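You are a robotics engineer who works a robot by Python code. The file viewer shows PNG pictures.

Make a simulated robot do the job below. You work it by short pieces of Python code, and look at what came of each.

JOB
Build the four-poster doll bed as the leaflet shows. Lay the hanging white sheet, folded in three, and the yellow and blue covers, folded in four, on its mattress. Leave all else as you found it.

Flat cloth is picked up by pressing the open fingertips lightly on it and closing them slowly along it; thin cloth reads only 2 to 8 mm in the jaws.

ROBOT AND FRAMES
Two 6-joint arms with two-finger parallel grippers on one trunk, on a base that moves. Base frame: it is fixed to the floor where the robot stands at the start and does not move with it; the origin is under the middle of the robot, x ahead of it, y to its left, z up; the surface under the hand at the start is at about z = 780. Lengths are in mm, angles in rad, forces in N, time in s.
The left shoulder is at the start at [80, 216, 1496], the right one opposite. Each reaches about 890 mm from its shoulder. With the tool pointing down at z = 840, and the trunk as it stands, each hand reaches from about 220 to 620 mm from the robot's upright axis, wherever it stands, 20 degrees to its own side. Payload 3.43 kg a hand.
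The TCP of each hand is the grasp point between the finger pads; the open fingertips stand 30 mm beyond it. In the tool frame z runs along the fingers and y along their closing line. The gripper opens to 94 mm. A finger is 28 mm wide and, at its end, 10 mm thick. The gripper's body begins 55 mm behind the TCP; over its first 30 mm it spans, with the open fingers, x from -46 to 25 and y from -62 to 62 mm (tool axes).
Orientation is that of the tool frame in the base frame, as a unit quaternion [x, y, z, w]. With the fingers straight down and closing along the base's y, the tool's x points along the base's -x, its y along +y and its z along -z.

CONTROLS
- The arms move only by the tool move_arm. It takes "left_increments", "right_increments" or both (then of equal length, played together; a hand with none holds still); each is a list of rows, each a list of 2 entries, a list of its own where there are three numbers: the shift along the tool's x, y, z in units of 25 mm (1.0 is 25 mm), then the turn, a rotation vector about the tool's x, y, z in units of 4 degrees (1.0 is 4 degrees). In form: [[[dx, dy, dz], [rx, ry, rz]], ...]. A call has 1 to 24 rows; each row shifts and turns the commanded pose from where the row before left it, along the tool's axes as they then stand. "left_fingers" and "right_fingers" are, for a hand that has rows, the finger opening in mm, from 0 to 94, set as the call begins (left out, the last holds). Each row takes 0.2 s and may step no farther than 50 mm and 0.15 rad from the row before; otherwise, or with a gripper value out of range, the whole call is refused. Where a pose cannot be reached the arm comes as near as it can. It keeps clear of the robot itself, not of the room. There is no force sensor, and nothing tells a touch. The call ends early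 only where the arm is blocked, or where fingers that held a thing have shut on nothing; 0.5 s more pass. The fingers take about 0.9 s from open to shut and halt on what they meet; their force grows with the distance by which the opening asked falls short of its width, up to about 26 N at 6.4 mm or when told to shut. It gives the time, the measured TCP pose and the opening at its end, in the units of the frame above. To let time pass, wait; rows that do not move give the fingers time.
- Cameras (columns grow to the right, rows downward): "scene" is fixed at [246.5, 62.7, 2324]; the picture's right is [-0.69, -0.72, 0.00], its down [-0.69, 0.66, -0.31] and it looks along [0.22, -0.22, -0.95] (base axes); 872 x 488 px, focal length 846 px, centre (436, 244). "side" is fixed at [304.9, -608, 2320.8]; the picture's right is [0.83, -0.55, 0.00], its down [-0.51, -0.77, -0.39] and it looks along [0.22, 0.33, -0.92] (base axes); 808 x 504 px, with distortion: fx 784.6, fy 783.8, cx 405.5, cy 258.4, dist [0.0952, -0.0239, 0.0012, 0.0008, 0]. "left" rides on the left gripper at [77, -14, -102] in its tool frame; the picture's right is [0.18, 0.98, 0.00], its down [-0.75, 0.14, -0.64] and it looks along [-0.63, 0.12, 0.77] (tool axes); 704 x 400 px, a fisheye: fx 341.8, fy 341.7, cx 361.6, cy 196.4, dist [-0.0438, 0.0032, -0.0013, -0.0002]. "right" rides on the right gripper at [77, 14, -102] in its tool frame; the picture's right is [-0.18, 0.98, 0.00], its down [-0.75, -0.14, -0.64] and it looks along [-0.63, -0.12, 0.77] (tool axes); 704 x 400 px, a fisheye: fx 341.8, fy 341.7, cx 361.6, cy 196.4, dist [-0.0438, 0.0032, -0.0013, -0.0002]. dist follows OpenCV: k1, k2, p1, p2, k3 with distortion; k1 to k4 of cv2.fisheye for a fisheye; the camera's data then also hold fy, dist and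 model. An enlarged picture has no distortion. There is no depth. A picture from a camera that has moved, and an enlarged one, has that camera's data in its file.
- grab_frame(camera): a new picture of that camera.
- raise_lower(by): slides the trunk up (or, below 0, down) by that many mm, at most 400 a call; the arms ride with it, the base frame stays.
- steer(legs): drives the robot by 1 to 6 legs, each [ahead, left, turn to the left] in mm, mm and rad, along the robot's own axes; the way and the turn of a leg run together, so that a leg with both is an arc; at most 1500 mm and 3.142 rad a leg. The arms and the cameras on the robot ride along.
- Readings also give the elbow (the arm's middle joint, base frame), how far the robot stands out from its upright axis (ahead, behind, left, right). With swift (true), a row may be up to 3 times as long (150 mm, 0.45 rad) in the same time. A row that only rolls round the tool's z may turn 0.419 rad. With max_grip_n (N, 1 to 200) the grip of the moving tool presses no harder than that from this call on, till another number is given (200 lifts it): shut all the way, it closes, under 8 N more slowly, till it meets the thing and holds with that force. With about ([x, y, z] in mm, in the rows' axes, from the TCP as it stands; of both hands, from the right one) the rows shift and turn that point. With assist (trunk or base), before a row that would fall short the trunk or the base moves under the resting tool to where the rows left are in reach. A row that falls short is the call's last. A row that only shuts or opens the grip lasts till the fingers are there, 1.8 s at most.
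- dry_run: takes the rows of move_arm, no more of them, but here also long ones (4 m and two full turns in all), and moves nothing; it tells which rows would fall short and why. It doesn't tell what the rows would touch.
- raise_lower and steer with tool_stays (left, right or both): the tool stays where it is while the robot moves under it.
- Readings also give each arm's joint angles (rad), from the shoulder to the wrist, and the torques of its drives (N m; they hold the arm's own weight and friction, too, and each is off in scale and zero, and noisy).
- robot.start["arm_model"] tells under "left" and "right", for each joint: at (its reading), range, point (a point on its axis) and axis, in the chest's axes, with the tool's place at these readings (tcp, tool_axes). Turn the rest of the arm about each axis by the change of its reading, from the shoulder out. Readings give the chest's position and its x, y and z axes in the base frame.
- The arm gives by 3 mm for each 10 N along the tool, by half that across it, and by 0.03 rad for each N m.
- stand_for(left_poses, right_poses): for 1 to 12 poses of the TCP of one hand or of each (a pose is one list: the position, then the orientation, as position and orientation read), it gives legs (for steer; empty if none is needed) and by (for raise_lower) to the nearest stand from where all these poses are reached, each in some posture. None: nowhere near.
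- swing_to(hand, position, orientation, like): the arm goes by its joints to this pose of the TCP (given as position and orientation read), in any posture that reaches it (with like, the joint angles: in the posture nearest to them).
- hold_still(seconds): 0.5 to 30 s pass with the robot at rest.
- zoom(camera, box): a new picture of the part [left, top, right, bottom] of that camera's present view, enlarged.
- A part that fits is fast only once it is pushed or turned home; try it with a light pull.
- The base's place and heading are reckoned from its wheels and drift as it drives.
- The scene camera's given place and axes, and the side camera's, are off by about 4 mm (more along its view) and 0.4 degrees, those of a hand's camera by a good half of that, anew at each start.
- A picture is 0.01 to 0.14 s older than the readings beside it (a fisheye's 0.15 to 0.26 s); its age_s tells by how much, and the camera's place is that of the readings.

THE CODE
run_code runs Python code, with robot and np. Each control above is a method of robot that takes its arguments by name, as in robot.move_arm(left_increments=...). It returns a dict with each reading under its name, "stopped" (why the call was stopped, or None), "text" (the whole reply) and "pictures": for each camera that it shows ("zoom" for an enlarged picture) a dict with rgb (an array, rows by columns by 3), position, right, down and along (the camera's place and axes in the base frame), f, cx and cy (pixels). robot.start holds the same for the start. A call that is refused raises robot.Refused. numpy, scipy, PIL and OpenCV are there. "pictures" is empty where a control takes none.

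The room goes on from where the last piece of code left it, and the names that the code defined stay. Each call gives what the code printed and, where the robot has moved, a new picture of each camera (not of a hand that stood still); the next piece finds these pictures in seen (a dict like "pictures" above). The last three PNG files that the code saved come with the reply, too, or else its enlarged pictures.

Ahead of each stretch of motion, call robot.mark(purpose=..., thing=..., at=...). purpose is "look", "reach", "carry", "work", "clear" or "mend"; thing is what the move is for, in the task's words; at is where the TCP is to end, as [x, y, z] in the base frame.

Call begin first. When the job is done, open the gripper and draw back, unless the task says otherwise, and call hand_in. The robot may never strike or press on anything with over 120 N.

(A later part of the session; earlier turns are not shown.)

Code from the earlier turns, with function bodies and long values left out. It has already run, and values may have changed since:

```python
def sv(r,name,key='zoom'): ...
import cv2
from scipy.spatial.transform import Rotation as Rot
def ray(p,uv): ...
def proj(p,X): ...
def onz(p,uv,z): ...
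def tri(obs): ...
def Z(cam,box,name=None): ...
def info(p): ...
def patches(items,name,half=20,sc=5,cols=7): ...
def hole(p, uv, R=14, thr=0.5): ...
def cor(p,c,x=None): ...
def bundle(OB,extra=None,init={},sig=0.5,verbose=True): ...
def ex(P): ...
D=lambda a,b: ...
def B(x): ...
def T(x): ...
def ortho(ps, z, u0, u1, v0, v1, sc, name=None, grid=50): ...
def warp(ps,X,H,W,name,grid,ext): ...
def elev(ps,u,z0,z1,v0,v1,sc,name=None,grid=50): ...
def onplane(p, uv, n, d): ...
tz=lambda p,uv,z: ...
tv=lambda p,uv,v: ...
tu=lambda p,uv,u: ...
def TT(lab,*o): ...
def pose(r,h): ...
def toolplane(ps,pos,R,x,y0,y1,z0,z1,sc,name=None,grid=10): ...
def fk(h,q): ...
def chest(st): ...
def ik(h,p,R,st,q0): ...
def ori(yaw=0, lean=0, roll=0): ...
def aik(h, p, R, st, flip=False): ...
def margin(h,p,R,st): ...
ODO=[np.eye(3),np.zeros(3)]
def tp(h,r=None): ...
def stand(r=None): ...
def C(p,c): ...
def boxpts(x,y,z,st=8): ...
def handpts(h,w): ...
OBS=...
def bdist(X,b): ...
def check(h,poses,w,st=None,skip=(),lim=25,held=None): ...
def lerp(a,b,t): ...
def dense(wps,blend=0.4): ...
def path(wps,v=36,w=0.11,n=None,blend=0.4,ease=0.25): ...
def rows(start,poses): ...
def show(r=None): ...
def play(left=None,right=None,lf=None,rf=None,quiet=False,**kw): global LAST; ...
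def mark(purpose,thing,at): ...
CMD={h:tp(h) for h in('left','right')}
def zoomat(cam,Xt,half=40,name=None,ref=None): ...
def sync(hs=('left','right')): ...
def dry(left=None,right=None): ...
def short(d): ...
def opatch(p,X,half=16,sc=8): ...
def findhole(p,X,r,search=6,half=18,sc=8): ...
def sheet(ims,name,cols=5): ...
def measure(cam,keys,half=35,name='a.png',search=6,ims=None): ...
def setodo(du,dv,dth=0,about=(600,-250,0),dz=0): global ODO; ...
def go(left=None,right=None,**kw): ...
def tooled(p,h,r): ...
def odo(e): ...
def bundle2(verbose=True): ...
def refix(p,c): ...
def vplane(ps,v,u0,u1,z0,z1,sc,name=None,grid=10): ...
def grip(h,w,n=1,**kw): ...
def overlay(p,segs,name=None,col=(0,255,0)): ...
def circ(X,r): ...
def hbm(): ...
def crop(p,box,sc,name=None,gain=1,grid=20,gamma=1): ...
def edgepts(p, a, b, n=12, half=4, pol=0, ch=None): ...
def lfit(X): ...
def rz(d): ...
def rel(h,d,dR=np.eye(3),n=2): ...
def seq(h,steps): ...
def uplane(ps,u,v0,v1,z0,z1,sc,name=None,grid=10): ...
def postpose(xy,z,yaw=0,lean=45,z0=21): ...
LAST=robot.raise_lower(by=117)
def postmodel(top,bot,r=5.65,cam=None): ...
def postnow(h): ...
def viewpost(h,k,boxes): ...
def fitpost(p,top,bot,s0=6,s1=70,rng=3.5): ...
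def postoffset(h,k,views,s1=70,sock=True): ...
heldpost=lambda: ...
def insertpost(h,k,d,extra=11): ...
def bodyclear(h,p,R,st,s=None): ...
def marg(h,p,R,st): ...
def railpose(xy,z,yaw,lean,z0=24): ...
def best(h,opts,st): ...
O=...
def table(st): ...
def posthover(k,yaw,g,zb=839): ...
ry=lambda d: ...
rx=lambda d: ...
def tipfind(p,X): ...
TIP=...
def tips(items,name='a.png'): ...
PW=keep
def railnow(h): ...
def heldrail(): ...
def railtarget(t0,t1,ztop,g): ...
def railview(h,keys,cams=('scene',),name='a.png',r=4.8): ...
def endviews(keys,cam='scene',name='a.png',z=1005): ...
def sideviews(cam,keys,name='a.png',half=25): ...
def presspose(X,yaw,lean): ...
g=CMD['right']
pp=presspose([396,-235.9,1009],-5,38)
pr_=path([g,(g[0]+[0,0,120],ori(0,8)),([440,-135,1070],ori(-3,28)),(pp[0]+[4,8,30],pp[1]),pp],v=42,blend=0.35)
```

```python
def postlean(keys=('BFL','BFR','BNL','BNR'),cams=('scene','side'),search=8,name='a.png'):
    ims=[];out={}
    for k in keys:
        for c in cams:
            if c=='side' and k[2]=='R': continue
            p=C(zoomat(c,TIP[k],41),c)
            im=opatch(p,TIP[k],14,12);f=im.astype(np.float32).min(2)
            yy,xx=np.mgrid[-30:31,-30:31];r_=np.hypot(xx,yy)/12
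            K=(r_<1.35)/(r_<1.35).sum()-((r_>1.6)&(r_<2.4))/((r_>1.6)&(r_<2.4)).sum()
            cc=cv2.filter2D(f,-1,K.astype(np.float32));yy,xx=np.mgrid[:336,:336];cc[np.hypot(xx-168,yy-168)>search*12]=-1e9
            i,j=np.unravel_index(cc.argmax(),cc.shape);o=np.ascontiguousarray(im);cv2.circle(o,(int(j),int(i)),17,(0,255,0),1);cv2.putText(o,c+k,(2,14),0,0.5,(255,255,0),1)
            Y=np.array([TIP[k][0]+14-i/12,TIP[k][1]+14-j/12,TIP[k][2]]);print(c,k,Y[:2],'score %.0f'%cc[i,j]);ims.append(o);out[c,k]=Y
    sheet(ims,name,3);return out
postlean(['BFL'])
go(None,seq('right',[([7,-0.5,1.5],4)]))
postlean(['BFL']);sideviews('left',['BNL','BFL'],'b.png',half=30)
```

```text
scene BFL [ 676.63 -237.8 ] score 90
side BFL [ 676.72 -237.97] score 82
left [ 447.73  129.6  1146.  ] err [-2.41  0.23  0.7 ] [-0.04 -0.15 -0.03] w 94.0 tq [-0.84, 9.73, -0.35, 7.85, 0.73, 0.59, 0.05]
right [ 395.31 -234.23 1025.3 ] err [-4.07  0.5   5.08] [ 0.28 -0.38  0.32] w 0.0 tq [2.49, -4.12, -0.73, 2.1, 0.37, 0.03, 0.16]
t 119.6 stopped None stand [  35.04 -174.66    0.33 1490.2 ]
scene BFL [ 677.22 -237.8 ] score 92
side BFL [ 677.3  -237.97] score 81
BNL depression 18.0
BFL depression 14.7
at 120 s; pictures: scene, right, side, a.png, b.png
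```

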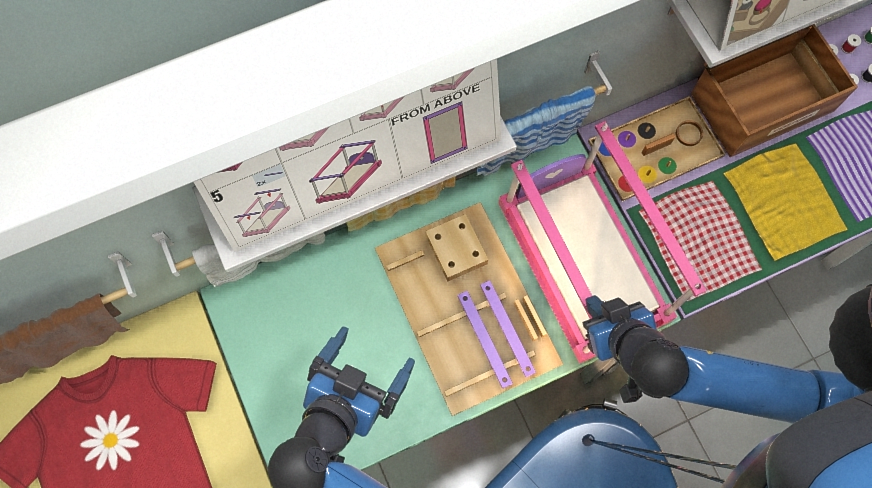

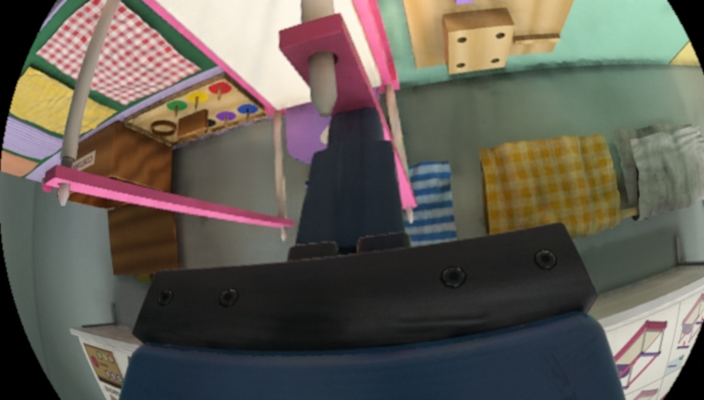

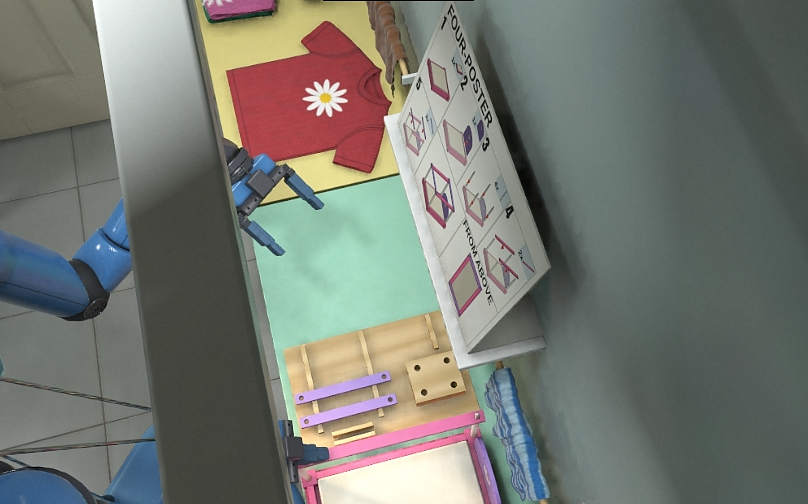

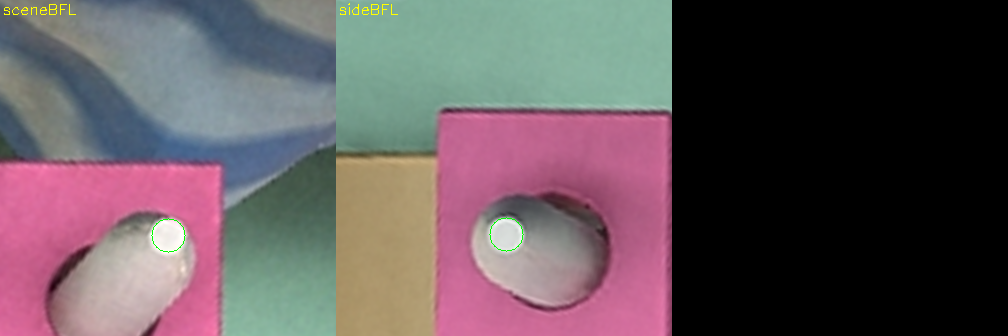

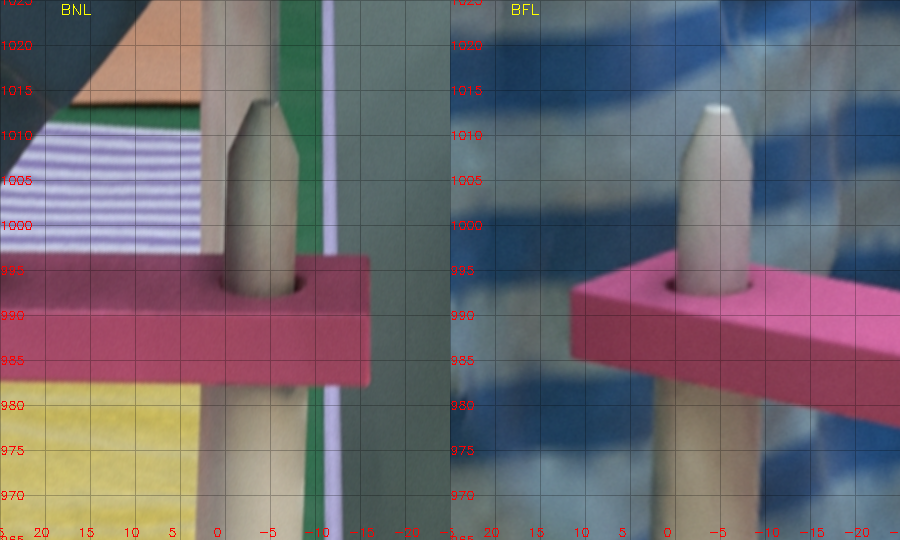

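```python
def bedbase(name='a.png'):
    ims=[]
    for c,k in(('scene','BFL'),('side','BFL'),('scene','BFR'),('scene','BNL'),('side','BNL'),('scene','BNR')):
        X=PW[k];p=C(zoomat(c,X,41),c);im=ortho([p],824.3,X[0]-25,X[0]+25,X[1]-25,X[1]+25,9,grid=10)
        cv2.rectangle(im,(int(11*9),int(11*9)),(int(39*9),int(39*9)),(0,255,0),1);cv2.putText(im,c+k,(60,14),0,0.5,(255,255,0),1);ims.append(im)
    sheet(ims,name,3)
print({k:PW[k] for k in TIP});bedbase()
```

```text
{'BFL': array([ 688.07, -239.08,  824.3 ]), 'BFR': array([ 687.55, -404.95,  824.3 ]), 'BNL': array([ 370.53, -236.52,  824.3 ]), 'BNR': array([ 370.5 , -403.75,  824.3 ])}
at 120 s; pictures: a.png
```

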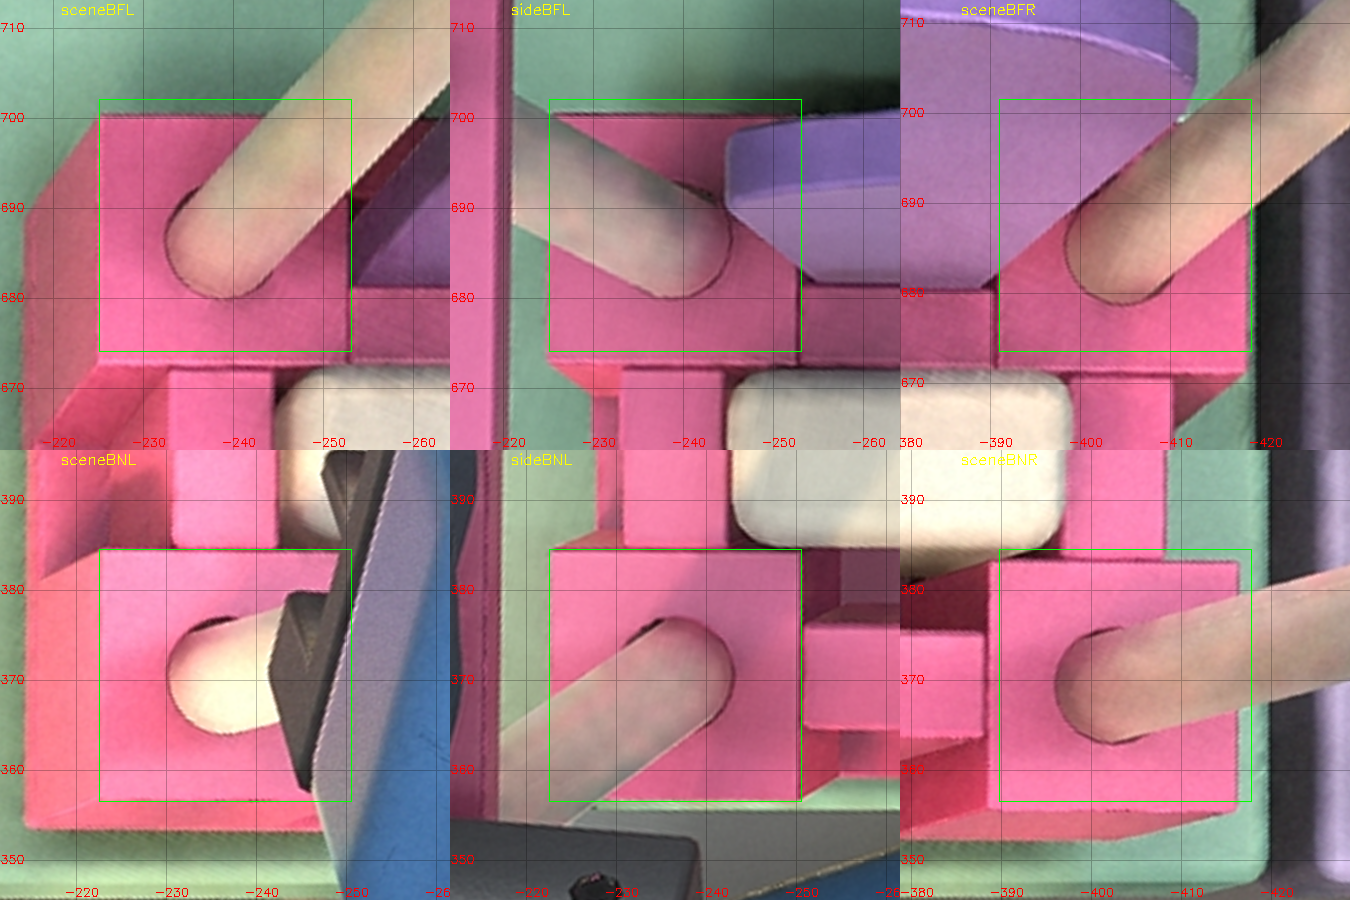

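```python
for k,x in dict(BFL=(686.3,-239),BFR=(685.1,-404.7),BNL=(370.5,-236.5),BNR=(369.3,-402.3)).items(): PW[k][:2]=x
TIP['BFL'][0]=679;TIP['BNL'][0]=364.5
mark('clear','pink rail',CMD['right'][0]+[0,0,45])
go(None,seq('right',[([-3,0,8],2),([0,0,32],2)]));sync()
postlean(['BFL','BFR','BNR']);sideviews('left',['BNL','BFL','BFR'],'b.png',half=30)
```

```text
left [ 450.14  129.38 1145.5 ] err [0.  0.  0.2] [0. 0. 0.] w 94.0 tq [-0.7, 9.09, -0.13, 7.91, 0.73, 0.63, 0.03]
right [ 395.48 -235.02 1059.7 ] err [-0.9  -0.29 -0.52] [ 0.04 -0.16  0.26] w 0.0 tq [0.36, -1.89, -0.71, 8.85, -0.61, 0.24, 0.18]
t 120.9 stopped None stand [  38.08 -174.88    0.33 1490.1 ]
scene BFL [ 679.33 -237.97] score 86
side BFL [ 679.42 -238.05] score 78
scene BFR [ 683.23 -403.6 ] score 89
scene BNR [ 368.75 -405.32] score 77
BNL depression 18.0
BFL depression 14.8
BFR depression 11.9
at 121 s; pictures: scene, right, side, a.png, b.png
```

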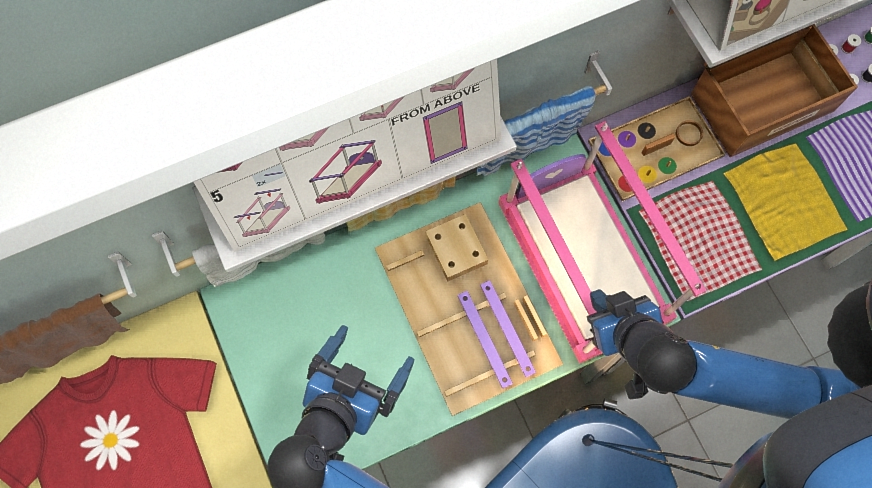

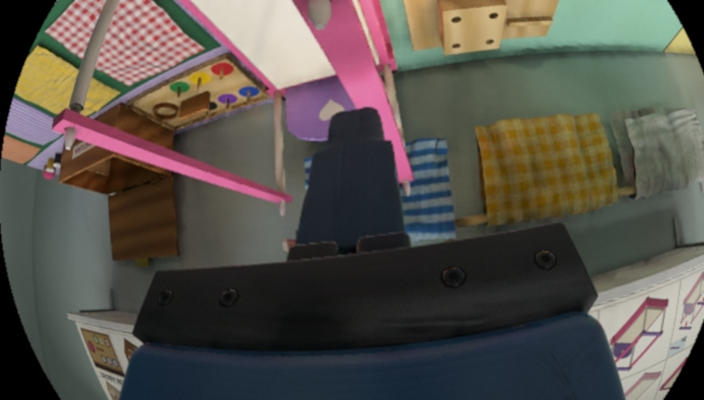

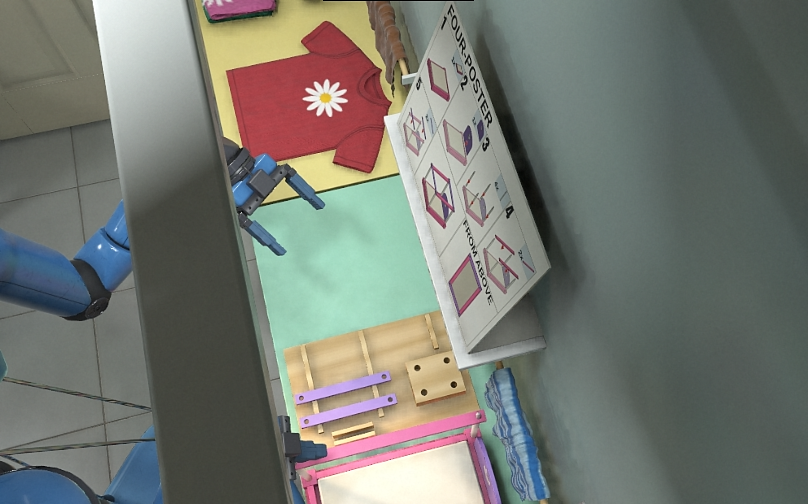

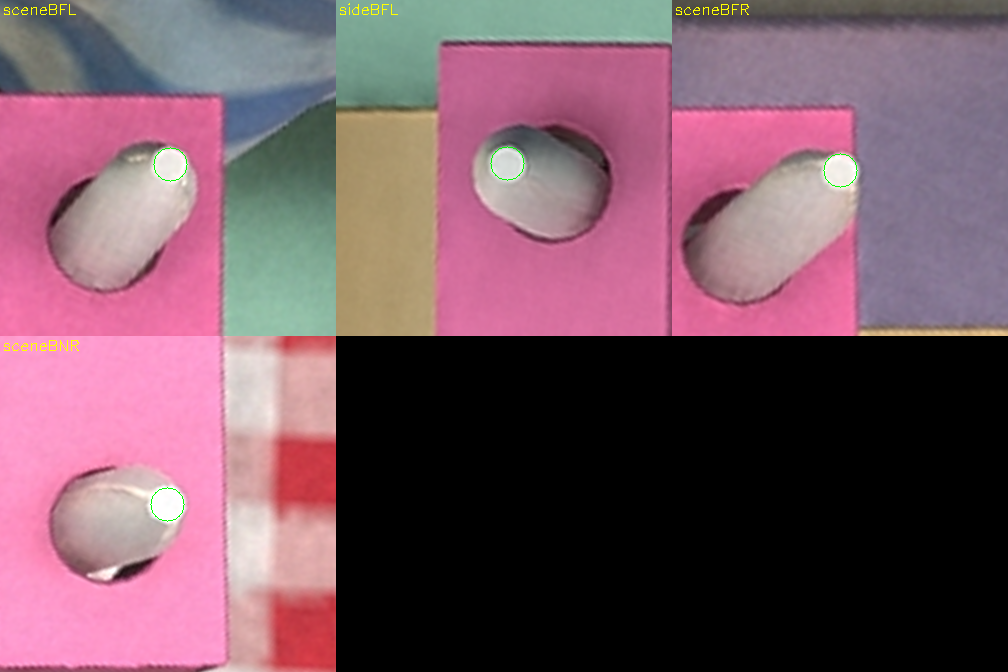

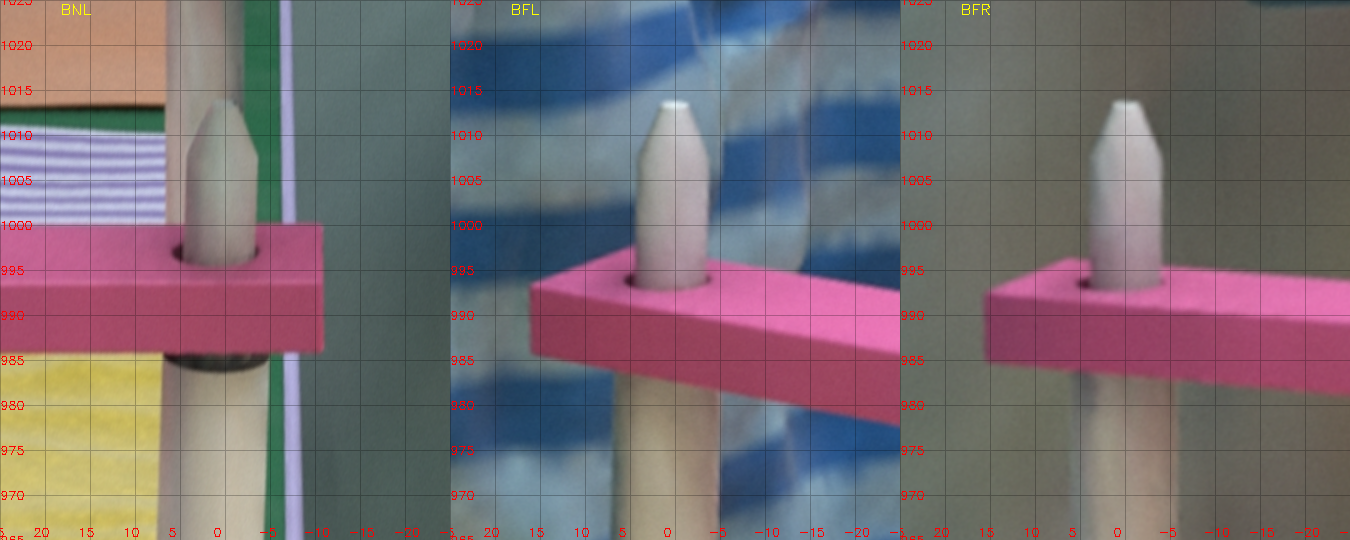

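```python
O2={'holdL':('left',[((y,l),[postpose(PW['BFL'],945,y,l)]) for y in(-45,-60,-75,-90) for l in(55,65)]),
'pullL':('right',[(l,[railpose((640,-238),z,0,l,20) for z in(988,1045)]) for l in(10,20,30,40)]),
'holdR':('right',[((y,l),[postpose(PW['BFR'],945,y,l)]) for y in(45,60,75) for l in(55,65)]),
'pullR':('left',[(l,[railpose((635,-404),z,0,l,20) for z in(988,1045)]) for l in(0,10,20,30,40)])}
O3={'pressNL':[((y,l),[presspose([396,-236,z],y,l) for z in(993,1030)]) for y in(-90,-60,-30,0,30) for l in(20,38)],
'pressNR':[((y,l),[presspose([396,-403,z],y,l) for z in(993,1030)]) for y in(-90,-60,-30,0,30) for l in(20,38)],'purF':O['purF'],'purN':O['purN']}
def table2(st):
    o={k:best(h,op,st) for k,(h,op) in O2.items()}
    for k,op in O3.items(): o[k]=max((best(h,op,st)+(h[0],)) for h in('left','right'))
    return {k:(round(float(v[0]),2),)+tuple(v[1:]) for k,v in o.items()}
res=[]
for hd in(-20,-10,0,10,19):
  for u0 in(20,45,70):
    for v0 in(-330,-290,-250,-210,-175):
      for z in(1400,1445,1490):
        st=(u0,v0,np.radians(hd),z);o=table2(st);res.append((min(o[k][0] for k in O2),min(v[0] for v in o.values()),hd,u0,v0,z,o))
res.sort(key=lambda x:-x[1])
for r_ in res[:6]: print(r_)
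res.sort(key=lambda x:-x[0]);print()
for r_ in res[:4]: print(r_)
print(table2(stand()))
```

```text
(0.21, 0.19, -20, 20, -175, 1445, {'holdL': (0.69, (-75, 55)), 'pullL': (0.4, 20), 'holdR': (0.21, (45, 55)), 'pullR': (0.43, 30), 'pressNL': (0.19, (-90, 38), 'l'), 'pressNR': (0.2, (30, 38), 'r'), 'purF': (0.22, (0, 90), 'l'), 'purN': (0.21, (38, -90), 'l')})
(0.33, 0.19, -20, 70, -175, 1490, {'holdL': (0.6, (-75, 65)), 'pullL': (0.33, 10), 'holdR': (0.33, (45, 55)), 'pullR': (0.36, 20), 'pressNL': (0.21, (-90, 38), 'l'), 'pressNR': (0.22, (0, 20), 'r'), 'purF': (0.22, (15, -90), 'l'), 'purN': (0.19, (38, -90), 'l')})
(0.34, 0.19, -10, 45, -210, 1490, {'holdL': (0.55, (-60, 65)), 'pullL': (0.34, 20), 'holdR': (0.47, (45, 55)), 'pullR': (0.41, 20), 'pressNL': (0.22, (-90, 38), 'l'), 'pressNR': (0.22, (0, 20), 'r'), 'purF': (0.23, (15, -90), 'l'), 'purN': (0.19, (38, -90), 'l')})
(0.31, 0.18, -10, 20, -210, 1490, {'holdL': (0.56, (-60, 55)), 'pullL': (0.41, 20), 'holdR': (0.31, (45, 55)), 'pullR': (0.38, 30), 'pressNL': (0.23, (-60, 38), 'l'), 'pressNR': (0.23, (0, 20), 'r'), 'purF': (0.18, (15, -90), 'l'), 'purN': (0.19, (30, -90), 'l')})
(0.34, 0.18, -10, 45, -175, 1490, {'holdL': (0.52, (-60, 55)), 'pullL': (0.36, 20), 'holdR': (0.42, (45, 55)), 'pullR': (0.34, 30), 'pressNL': (0.23, (-90, 38), 'l'), 'pressNR': (0.22, (0, 20), 'r'), 'purF': (0.23, (15, -90), 'l'), 'purN': (0.18, (38, -90), 'l')})
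(0.27, 0.18, -10, 70, -210, 1490, {'holdL': (0.6, (-75, 55)), 'pullL': (0.27, 20), 'holdR': (0.6, (45, 55)), 'pullR': (0.34, 20), 'pressNL': (0.22, (-90, 38), 'l'), 'pressNR': (0.19, (30, 20), 'r'), 'purF': (0.23, (0, 90), 'l'), 'purN': (0.18, (38, -90), 'l')})

(0.41, 0.16, 0, 20, -330, 1490, {'holdL': (0.5, (-45, 55)), 'pullL': (0.42, 20), 'holdR': (0.47, (45, 55)), 'pullR': (0.41, 20), 'pressNL': (0.22, (-30, 20), 'l'), 'pressNR': (0.21, (30, 20), 'r'), 'purF': (0.17, (15, -90), 'l'), 'purN': (0.16, (30, -90), 'l')})
(0.41, 0.03, 0, 20, -290, 1490, {'holdL': (0.43, (-45, 55)), 'pullL': (0.42, 20), 'holdR': (0.54, (45, 55)), 'pullR': (0.41, 20), 'pressNL': (0.22, (-60, 38), 'l'), 'pressNR': (0.22, (30, 20), 'r'), 'purF': (0.03, (15, -90), 'l'), 'purN': (0.19, (30, -90), 'l')})
(0.38, 0.09, -10, 20, -290, 1490, {'holdL': (0.58, (-60, 55)), 'pullL': (0.39, 20), 'holdR': (0.38, (45, 55)), 'pullR': (0.41, 20), 'pressNL': (0.2, (0, 20), 'l'), 'pressNR': (0.22, (30, 38), 'r'), 'purF': (0.29, (0, 90), 'l'), 'purN': (0.09, (30, -90), 'l')})
(0.36, 0.15, -10, 20, -250, 1490, {'holdL': (0.58, (-60, 55)), 'pullL': (0.39, 20), 'holdR': (0.36, (45, 55)), 'pullR': (0.45, 20), 'pressNL': (0.21, (-60, 20), 'l'), 'pressNR': (0.23, (30, 20), 'r'), 'purF': (0.21, (15, -90), 'l'), 'purN': (0.15, (30, -90), 'l')})
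{'holdL': (-0.09, (-45, 55)), 'pullL': (0.32, 30), 'holdR': (0.69, (45, 55)), 'pullR': (-1.0, 40), 'pressNL': (0.11, (0, 38), 'r'), 'pressNR': (0.14, (-60, 38), 'r'), 'purF': (0.09, (15, 90), 'r'), 'purN': (-0.03, (38, -90), 'l')}
at 121 s; pictures: none, as the robot has not moved
```

```python
def moveto(u,v,hd,purpose,thing,h='right',test=True):
    s=stand();d=np.array([u-s[0],v-s[1],0])@Rot.from_rotvec([0,0,s[2]]).as_matrix();dt=np.radians(hd)-s[2]
    # a leg is an arc: undo the turn's mean effect on the way
    k=1 if abs(dt)<1e-6 else (dt/2)/np.sin(dt/2);d=k*(rz(-np.degrees(dt)/2)@d)
    ends={}
    for hh in('left','right'):
        ps=[]
        for t in np.linspace(0.1,1,10):
            c=np.array([s[0]+(u-s[0])*t,s[1]+(v-s[1])*t,0]);R=rz(np.degrees(dt)*t);p,R_=tp(hh)
            ps.append((c+R@(p-[s[0],s[1],0]),R@R_))
        ends[hh]=ps[-1];check(hh,ps,LAST[hh+'_gripper_width'],st=(u,v,np.radians(hd),s[3]))
    print('leg',d,dt,{k:v[0] for k,v in ends.items()})
    if test: return
    mark(purpose,thing,ends[h][0])
    globals()['LAST']=robot.steer(legs=[[float(d[0]),float(d[1]),float(dt)]]);sync();show()
TIP['BFL'][:2]=(679.4,-238);TIP['BNL'][:2]=(364.6,-235.8)
moveto(45,-195,-10,'mend','pink rail')
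```

```text
left rows 10 joint margin -0.09 {}
right rows 10 joint margin 0.14 {'finger/pBNR': (18.6, 7)}
leg [  5.35 -20.83   0.  ] -0.5092201778189003 {'left': array([ 553.1 , -130.22, 1145.5 ]), 'right': array([ 327.74, -421.74, 1059.7 ])}
at 121 s; pictures: none, as the robot has not moved
```

```python
moveto(45,-195,-10,'mend','pink rail',test=False);print(LAST['chest axes'])
```

```text
left rows 10 joint margin -0.09 {}
right rows 10 joint margin 0.14 {'finger/pBNR': (18.6, 7)}
leg [  5.35 -20.83   0.  ] -0.5092201778189003 {'left': array([ 553.1 , -130.22, 1145.5 ]), 'right': array([ 327.74, -421.74, 1059.7 ])}
left [ 554.94 -135.52 1145.  ] err [0. 0. 0.] [0. 0. 0.] w 94.0 tq [-0.71, 9.03, -0.08, 7.84, 0.83, 0.61, 0.0]
right [ 326.58 -424.91 1059.5 ] err [0. 0. 0.] [0. 0. 0.] w 0.0 tq [0.54, -1.97, -0.78, 8.36, -0.57, 0.23, 0.2]
t 122.9 stopped None stand [  46.35 -194.56   -0.19 1490.2 ]
[[0.8687, -0.4953, -0.0006], [0.4953, 0.8687, -0.0008], [0.0009, 0.0004, 1.0]]
at 123 s; pictures: scene, right, left, side
```

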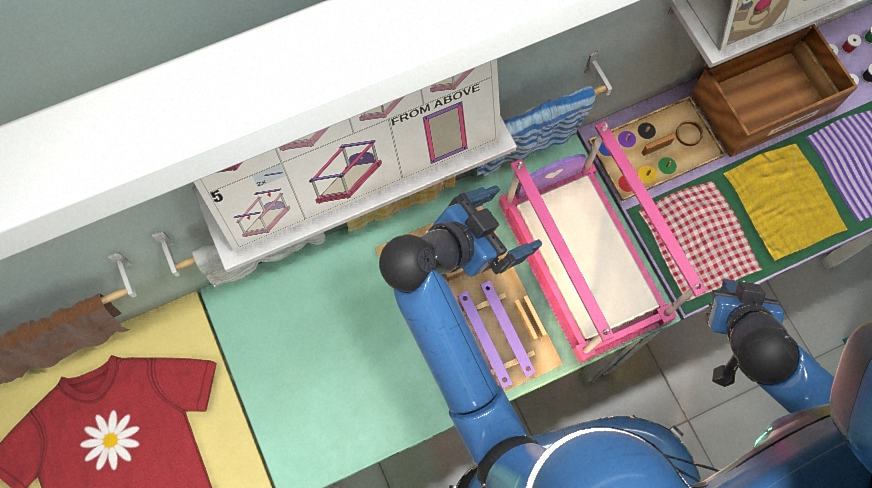

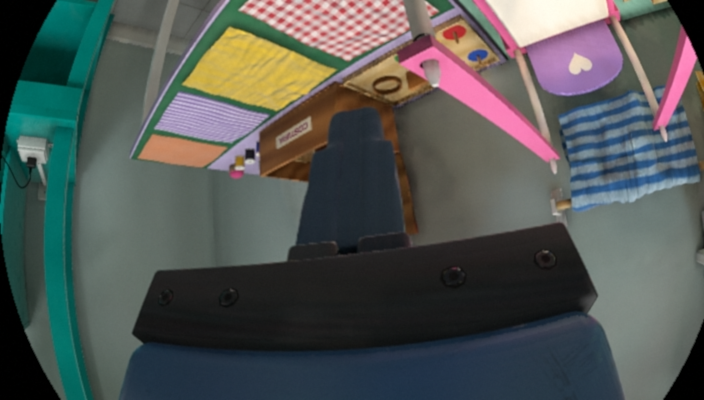

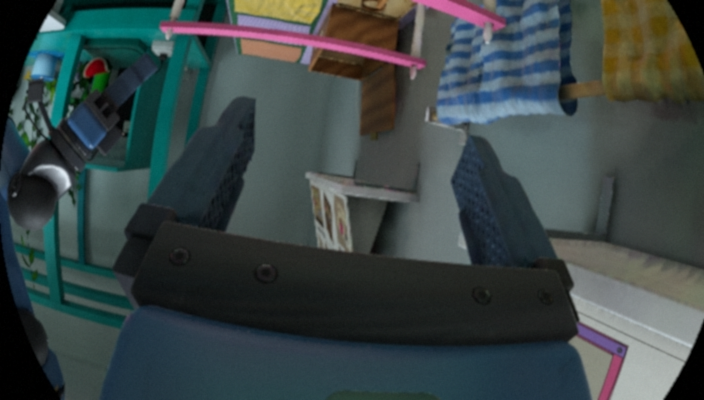

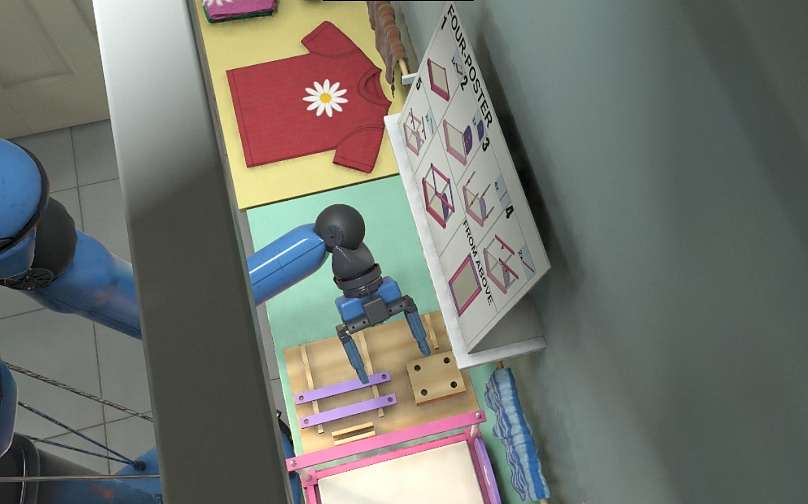

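```python
tt=postlean(name='c.png')
for k in TIP: TIP[k]=np.mean([v for (c,kk),v in tt.items() if kk==k],0)
sideviews('left',['BFL','BFR','BNR'],'a.png',half=45);sideviews('right',['BFL','BFR','BNR'],'b.png',half=55)
```

```text
scene BFL [ 679.32 -238.  ] score 90
side BFL [ 679.4  -238.08] score 79
scene BFR [ 683.23 -403.6 ] score 91
scene BNL [ 363.93 -235.55] score 51
side BNL [ 364.02 -235.47] score 77
scene BNR [ 368.75 -405.32] score 79
BFL depression 28.1
BFR depression 19.1
BNR depression 19.3
BFL depression 12.0
BFR depression 12.1
BNR depression 33.9
at 123 s; pictures: c.png, a.png, b.png
```

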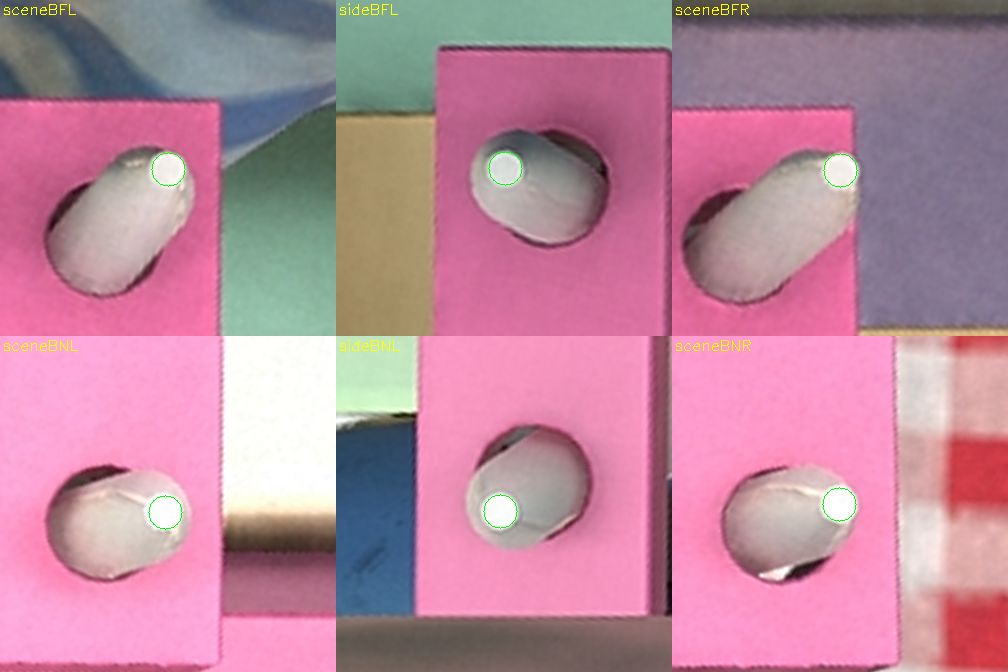

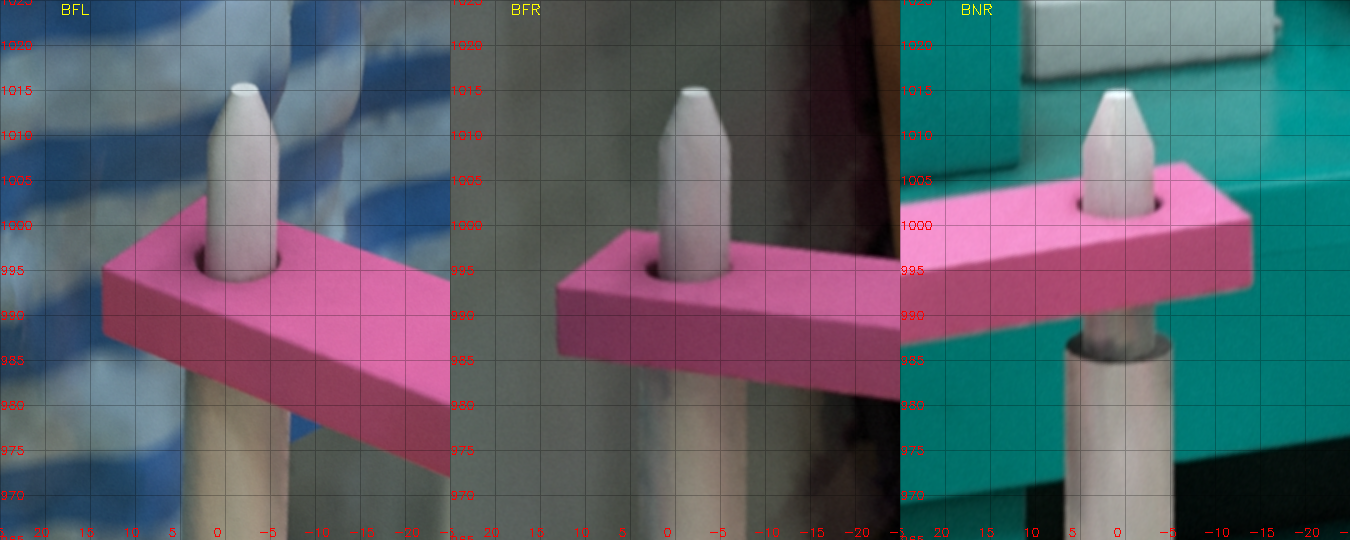

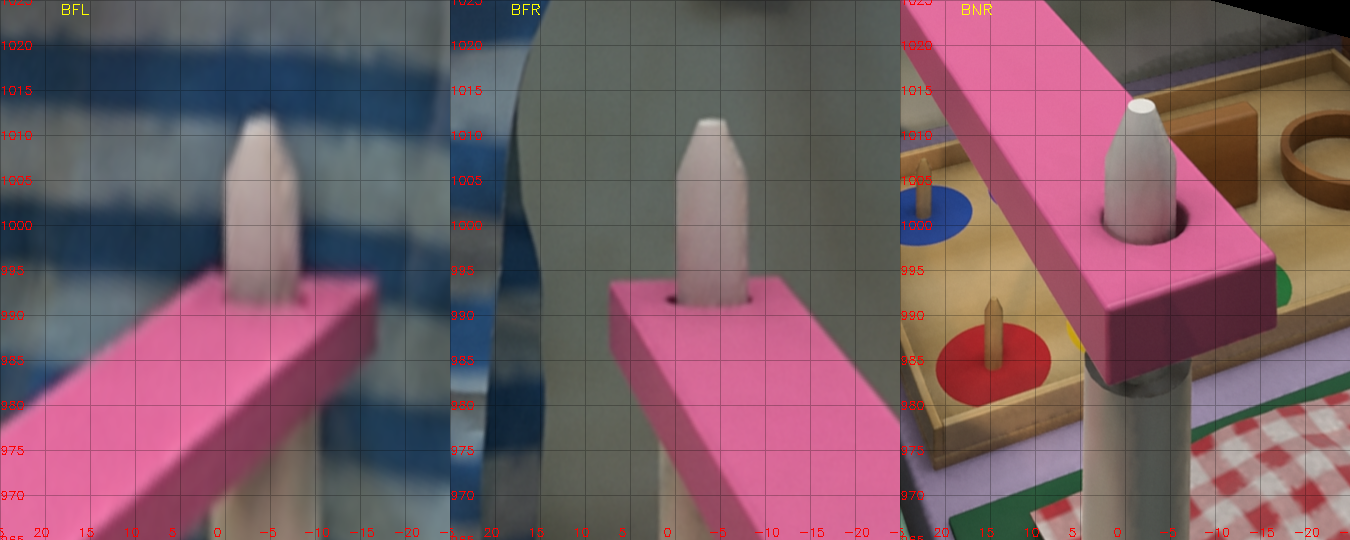

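```python
def addodo(du,dv,dth,about):
    old=[ODO[0].copy(),ODO[1].copy()]
    Rz=Rot.from_rotvec([0,0,dth]).as_matrix();a=B(about);t=a-Rz@a+B([du,dv,0])
    ODO[0]=Rz@old[0];ODO[1]=Rz@old[1]+t
    for h in CMD:
        p,R=CMD[h];CMD[h]=(T(Rz@B(p)+t),Rz@R)
def campos(h): p,R=tp(h);return p+R@[77,14 if h=='right' else -14,-102]
def solveodo(obs,about=(550,-320,0),apply=True):
    A=[];b=[]
    for X,n,off in obs:
        r=np.array(X)-about;A.append([n[0],n[1],(-r[1]*n[0]+r[0]*n[1])]);b.append(-off)
    A=np.array(A);b=np.array(b);x=np.linalg.lstsq(np.vstack([A,[0,0,40]]),np.r_[b,0],rcond=None)[0]
    print('drift',x[:2],'%.4f'%x[2],'res',A@x-b)
    if apply: addodo(*x,about)
def nn(h,X):
    d=np.array(X)-campos(h);n=np.array([d[1],-d[0]]);return n/np.linalg.norm(n)
solveodo([(TIP[k],nn(h,TIP[k]),o) for h,k,o in(('left','BFL',2.1),('left','BFR',2.2),('left','BNR',-0.8),('right','BFL',4.0),('right','BFR',4.0),('right','BNR',1.8))])
for k in TIP: OBS['p'+k]=((min(TIP[k][0],PW[k][0])-6,max(TIP[k][0],PW[k][0])+6),(TIP[k][1]-6,TIP[k][1]+6),(795,1014))
def postat(k,z):
    t=(z-810)/(1013.4-810);return PW[k][:2]*(1-t)+TIP[k][:2]*t
def railat(side,u):
    a,b=TIP['BN'+side],TIP['BF'+side];return np.array([u,np.interp(u,[a[0],b[0]],[a[1],b[1]])])
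HL=postpose(postat('BFL',948),948,-62,58,22);preL=(HL[0]-55*HL[1][:,2]+[0,0,-8],HL[1])
GR=railpose(railat('L',642),990,0,20,18);preR=(GR[0]+[0,0,36],GR[1])
gl=CMD['left'];gr=CMD['right']
pl_=path([gl,(preL[0]+[-45,45,60],ori(-68,58)),preL],v=30);check('left',pl_,34);check('left',[HL],12);check('left',[HL],30)
pr_=path([gr,([400,-380,1095],ori(-22,30)),(preR[0]+[-30,-15,30],GR[1]),preR],v=40);check('right',pr_,34);check('right',[GR],20)
def handdist(pl,wl,pr,wr):
    from scipy.spatial import cKDTree
    a=np.vstack(list(handpts('left',wl).values()));b=np.vstack(list(handpts('right',wr).values()))
    n=max(len(pl),len(pr));pl=list(pl)+[pl[-1]]*(n-len(pl));pr=list(pr)+[pr[-1]]*(n-len(pr))
    return round(min(cKDTree(a@x[1].T+x[0]).query(b@y[1].T+y[0])[0].min() for x,y in zip(pl,pr)),1)
print('hands',handdist(pl_,60,pr_,34),handdist([HL],30,[GR],30));print(short(dry(pl_+[HL],pr_+[GR])))
```

```text
drift [-0.13  3.25] 0.0060 res [ 0.27  0.29 -0.39 -0.06 -0.06 -0.32]
left rows 9 joint margin 0.20 {'finger/railL': (9.8, 7), 'finger/cloths': (13.0, 8)}
left rows 1 joint margin 0.59 {'finger/hb': (20.3, 0), 'finger/pBFL': (-4.7, 0), 'finger/cloths': (0.9, 0), 'body/cloths': (3.7, 0), 'finger/railL': (3.9, 0), 'body/railL': (13.1, 0)}
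left rows 1 joint margin 0.59 {'finger/hb': (22.5, 0), 'finger/pBFL': (2.6, 0), 'finger/cloths': (-7.1, 0), 'body/cloths': (3.7, 0), 'finger/railL': (2.2, 0), 'body/railL': (13.1, 0)}
right rows 12 joint margin 0.14 {'finger/pBNR': (19.3, 0), 'finger/railL': (9.0, 11), 'body/shelf': (22.7, 11), 'finger/pBFL': (19.2, 11)}
right rows 1 joint margin 0.59 {'finger/pBFL': (15.5, 0), 'finger/railL': (-1.7, 0)}
hands 20.9 1.4
every row is in reach
at 123 s; pictures: scene, side
```

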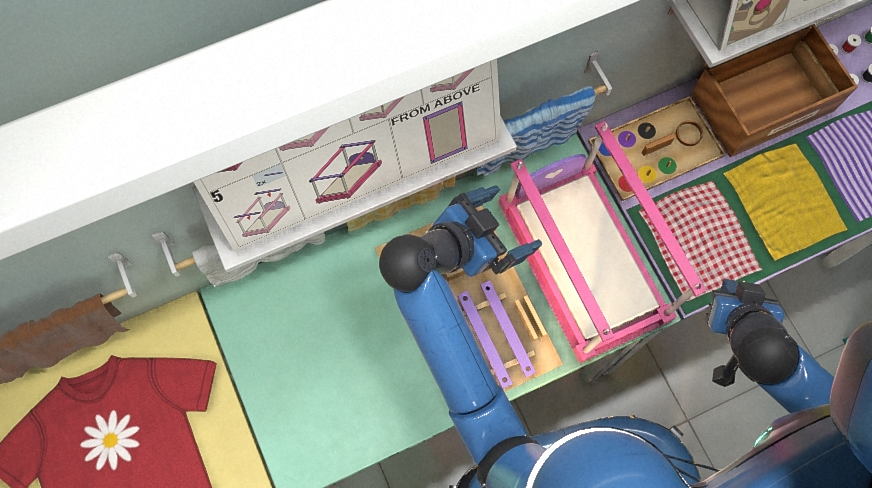

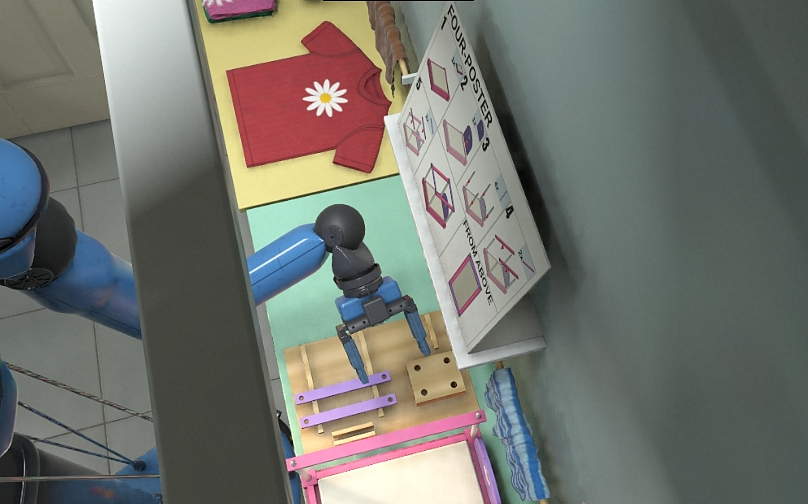

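```python
for z,y,l,u in((930,-66,68,636),(925,-70,70,640),(930,-70,72,632)):
    HL=postpose(postat('BFL',z),z,y,l,22);GR=railpose(railat('L',u),990,0,15,18)
    print(z,y,l,u,handdist([HL],28,[GR],28),end=' ');check('left',[HL],28)
```

```text
930 -66 68 636 14.8 left rows 1 joint margin 0.32 {'finger/hb': (13.6, 0), 'finger/pBFL': (2.2, 0), 'finger/cloths': (-6.1, 0), 'body/cloths': (2.3, 0)}
925 -70 70 640 22.0 left rows 1 joint margin 0.15 {'finger/hb': (13.0, 0), 'finger/pBFL': (2.5, 0), 'finger/cloths': (-6.0, 0), 'body/cloths': (-2.5, 0)}
930 -70 72 632 21.0 left rows 1 joint margin 0.14 {'finger/hb': (14.2, 0), 'finger/pBFL': (2.3, 0), 'finger/cloths': (-5.7, 0), 'body/cloths': (-1.8, 0)}
at 123 s; pictures: none, as the robot has not moved
```

```python
HL=postpose(postat('BFL',928),928,-66,68,22);preL=(HL[0]-50*HL[1][:,2]+[0,0,-10],HL[1])
GR=railpose(railat('L',634),990,0,15,18);preR=(GR[0]+[0,0,36],GR[1])
pl_=path([gl,(preL[0]+[-40,50,55],ori(-68,64)),preL],v=30,n=12);check('left',pl_,34)
pr_=path([gr,([400,-380,1095],ori(-22,30)),(preR[0]+[-30,-15,30],GR[1]),preR],v=40);check('right',pr_,34)
print(handdist(pl_,60,pr_,34))
mark('mend','pink rail',preR[0]);go(pl_,pr_,lf=30,rf=32)
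za=C(Z('left',[220,0,520,260]),'left');overlay(za,postmodel(TIP['BFL'],PW['BFL'],6,za),'a.png')
zb=C(Z('right',[220,0,520,260]),'right');overlay(zb,[[np.r_[railat('L',u)+[0,s*10],994] for u in(560,690)] for s in(1,-1)]+[circ(TIP['BFL'],1.5)],'b.png');
```

```text
left rows 12 joint margin 0.19 {'finger/cloths': (9.9, 11), 'body/cloths': (21.1, 11)}
right rows 12 joint margin 0.14 {'finger/pBNR': (19.2, 0), 'finger/railL': (9.6, 11), 'body/shelf': (21.8, 11)}
54.1
left [ 654.18 -177.66  945.  ] err [-0.94 -0.21  0.03] [ 0.11 -0.17  0.02] w 30.6 tq [-1.45, 12.53, -0.31, 7.9, 0.91, 0.11, 0.0]
right [ 629.   -237.73 1043.7 ] err [-0.34 -0.06  0.31] [-0.24  0.03 -0.04] w 31.9 tq [1.35, 19.06, -0.7, 8.9, 0.2, 0.22, 0.18]
t 125.7 stopped None stand [  44.86 -195.29   -0.18 1490.2 ]
at 126 s; pictures: scene, right, left, side, a.png, b.png
```

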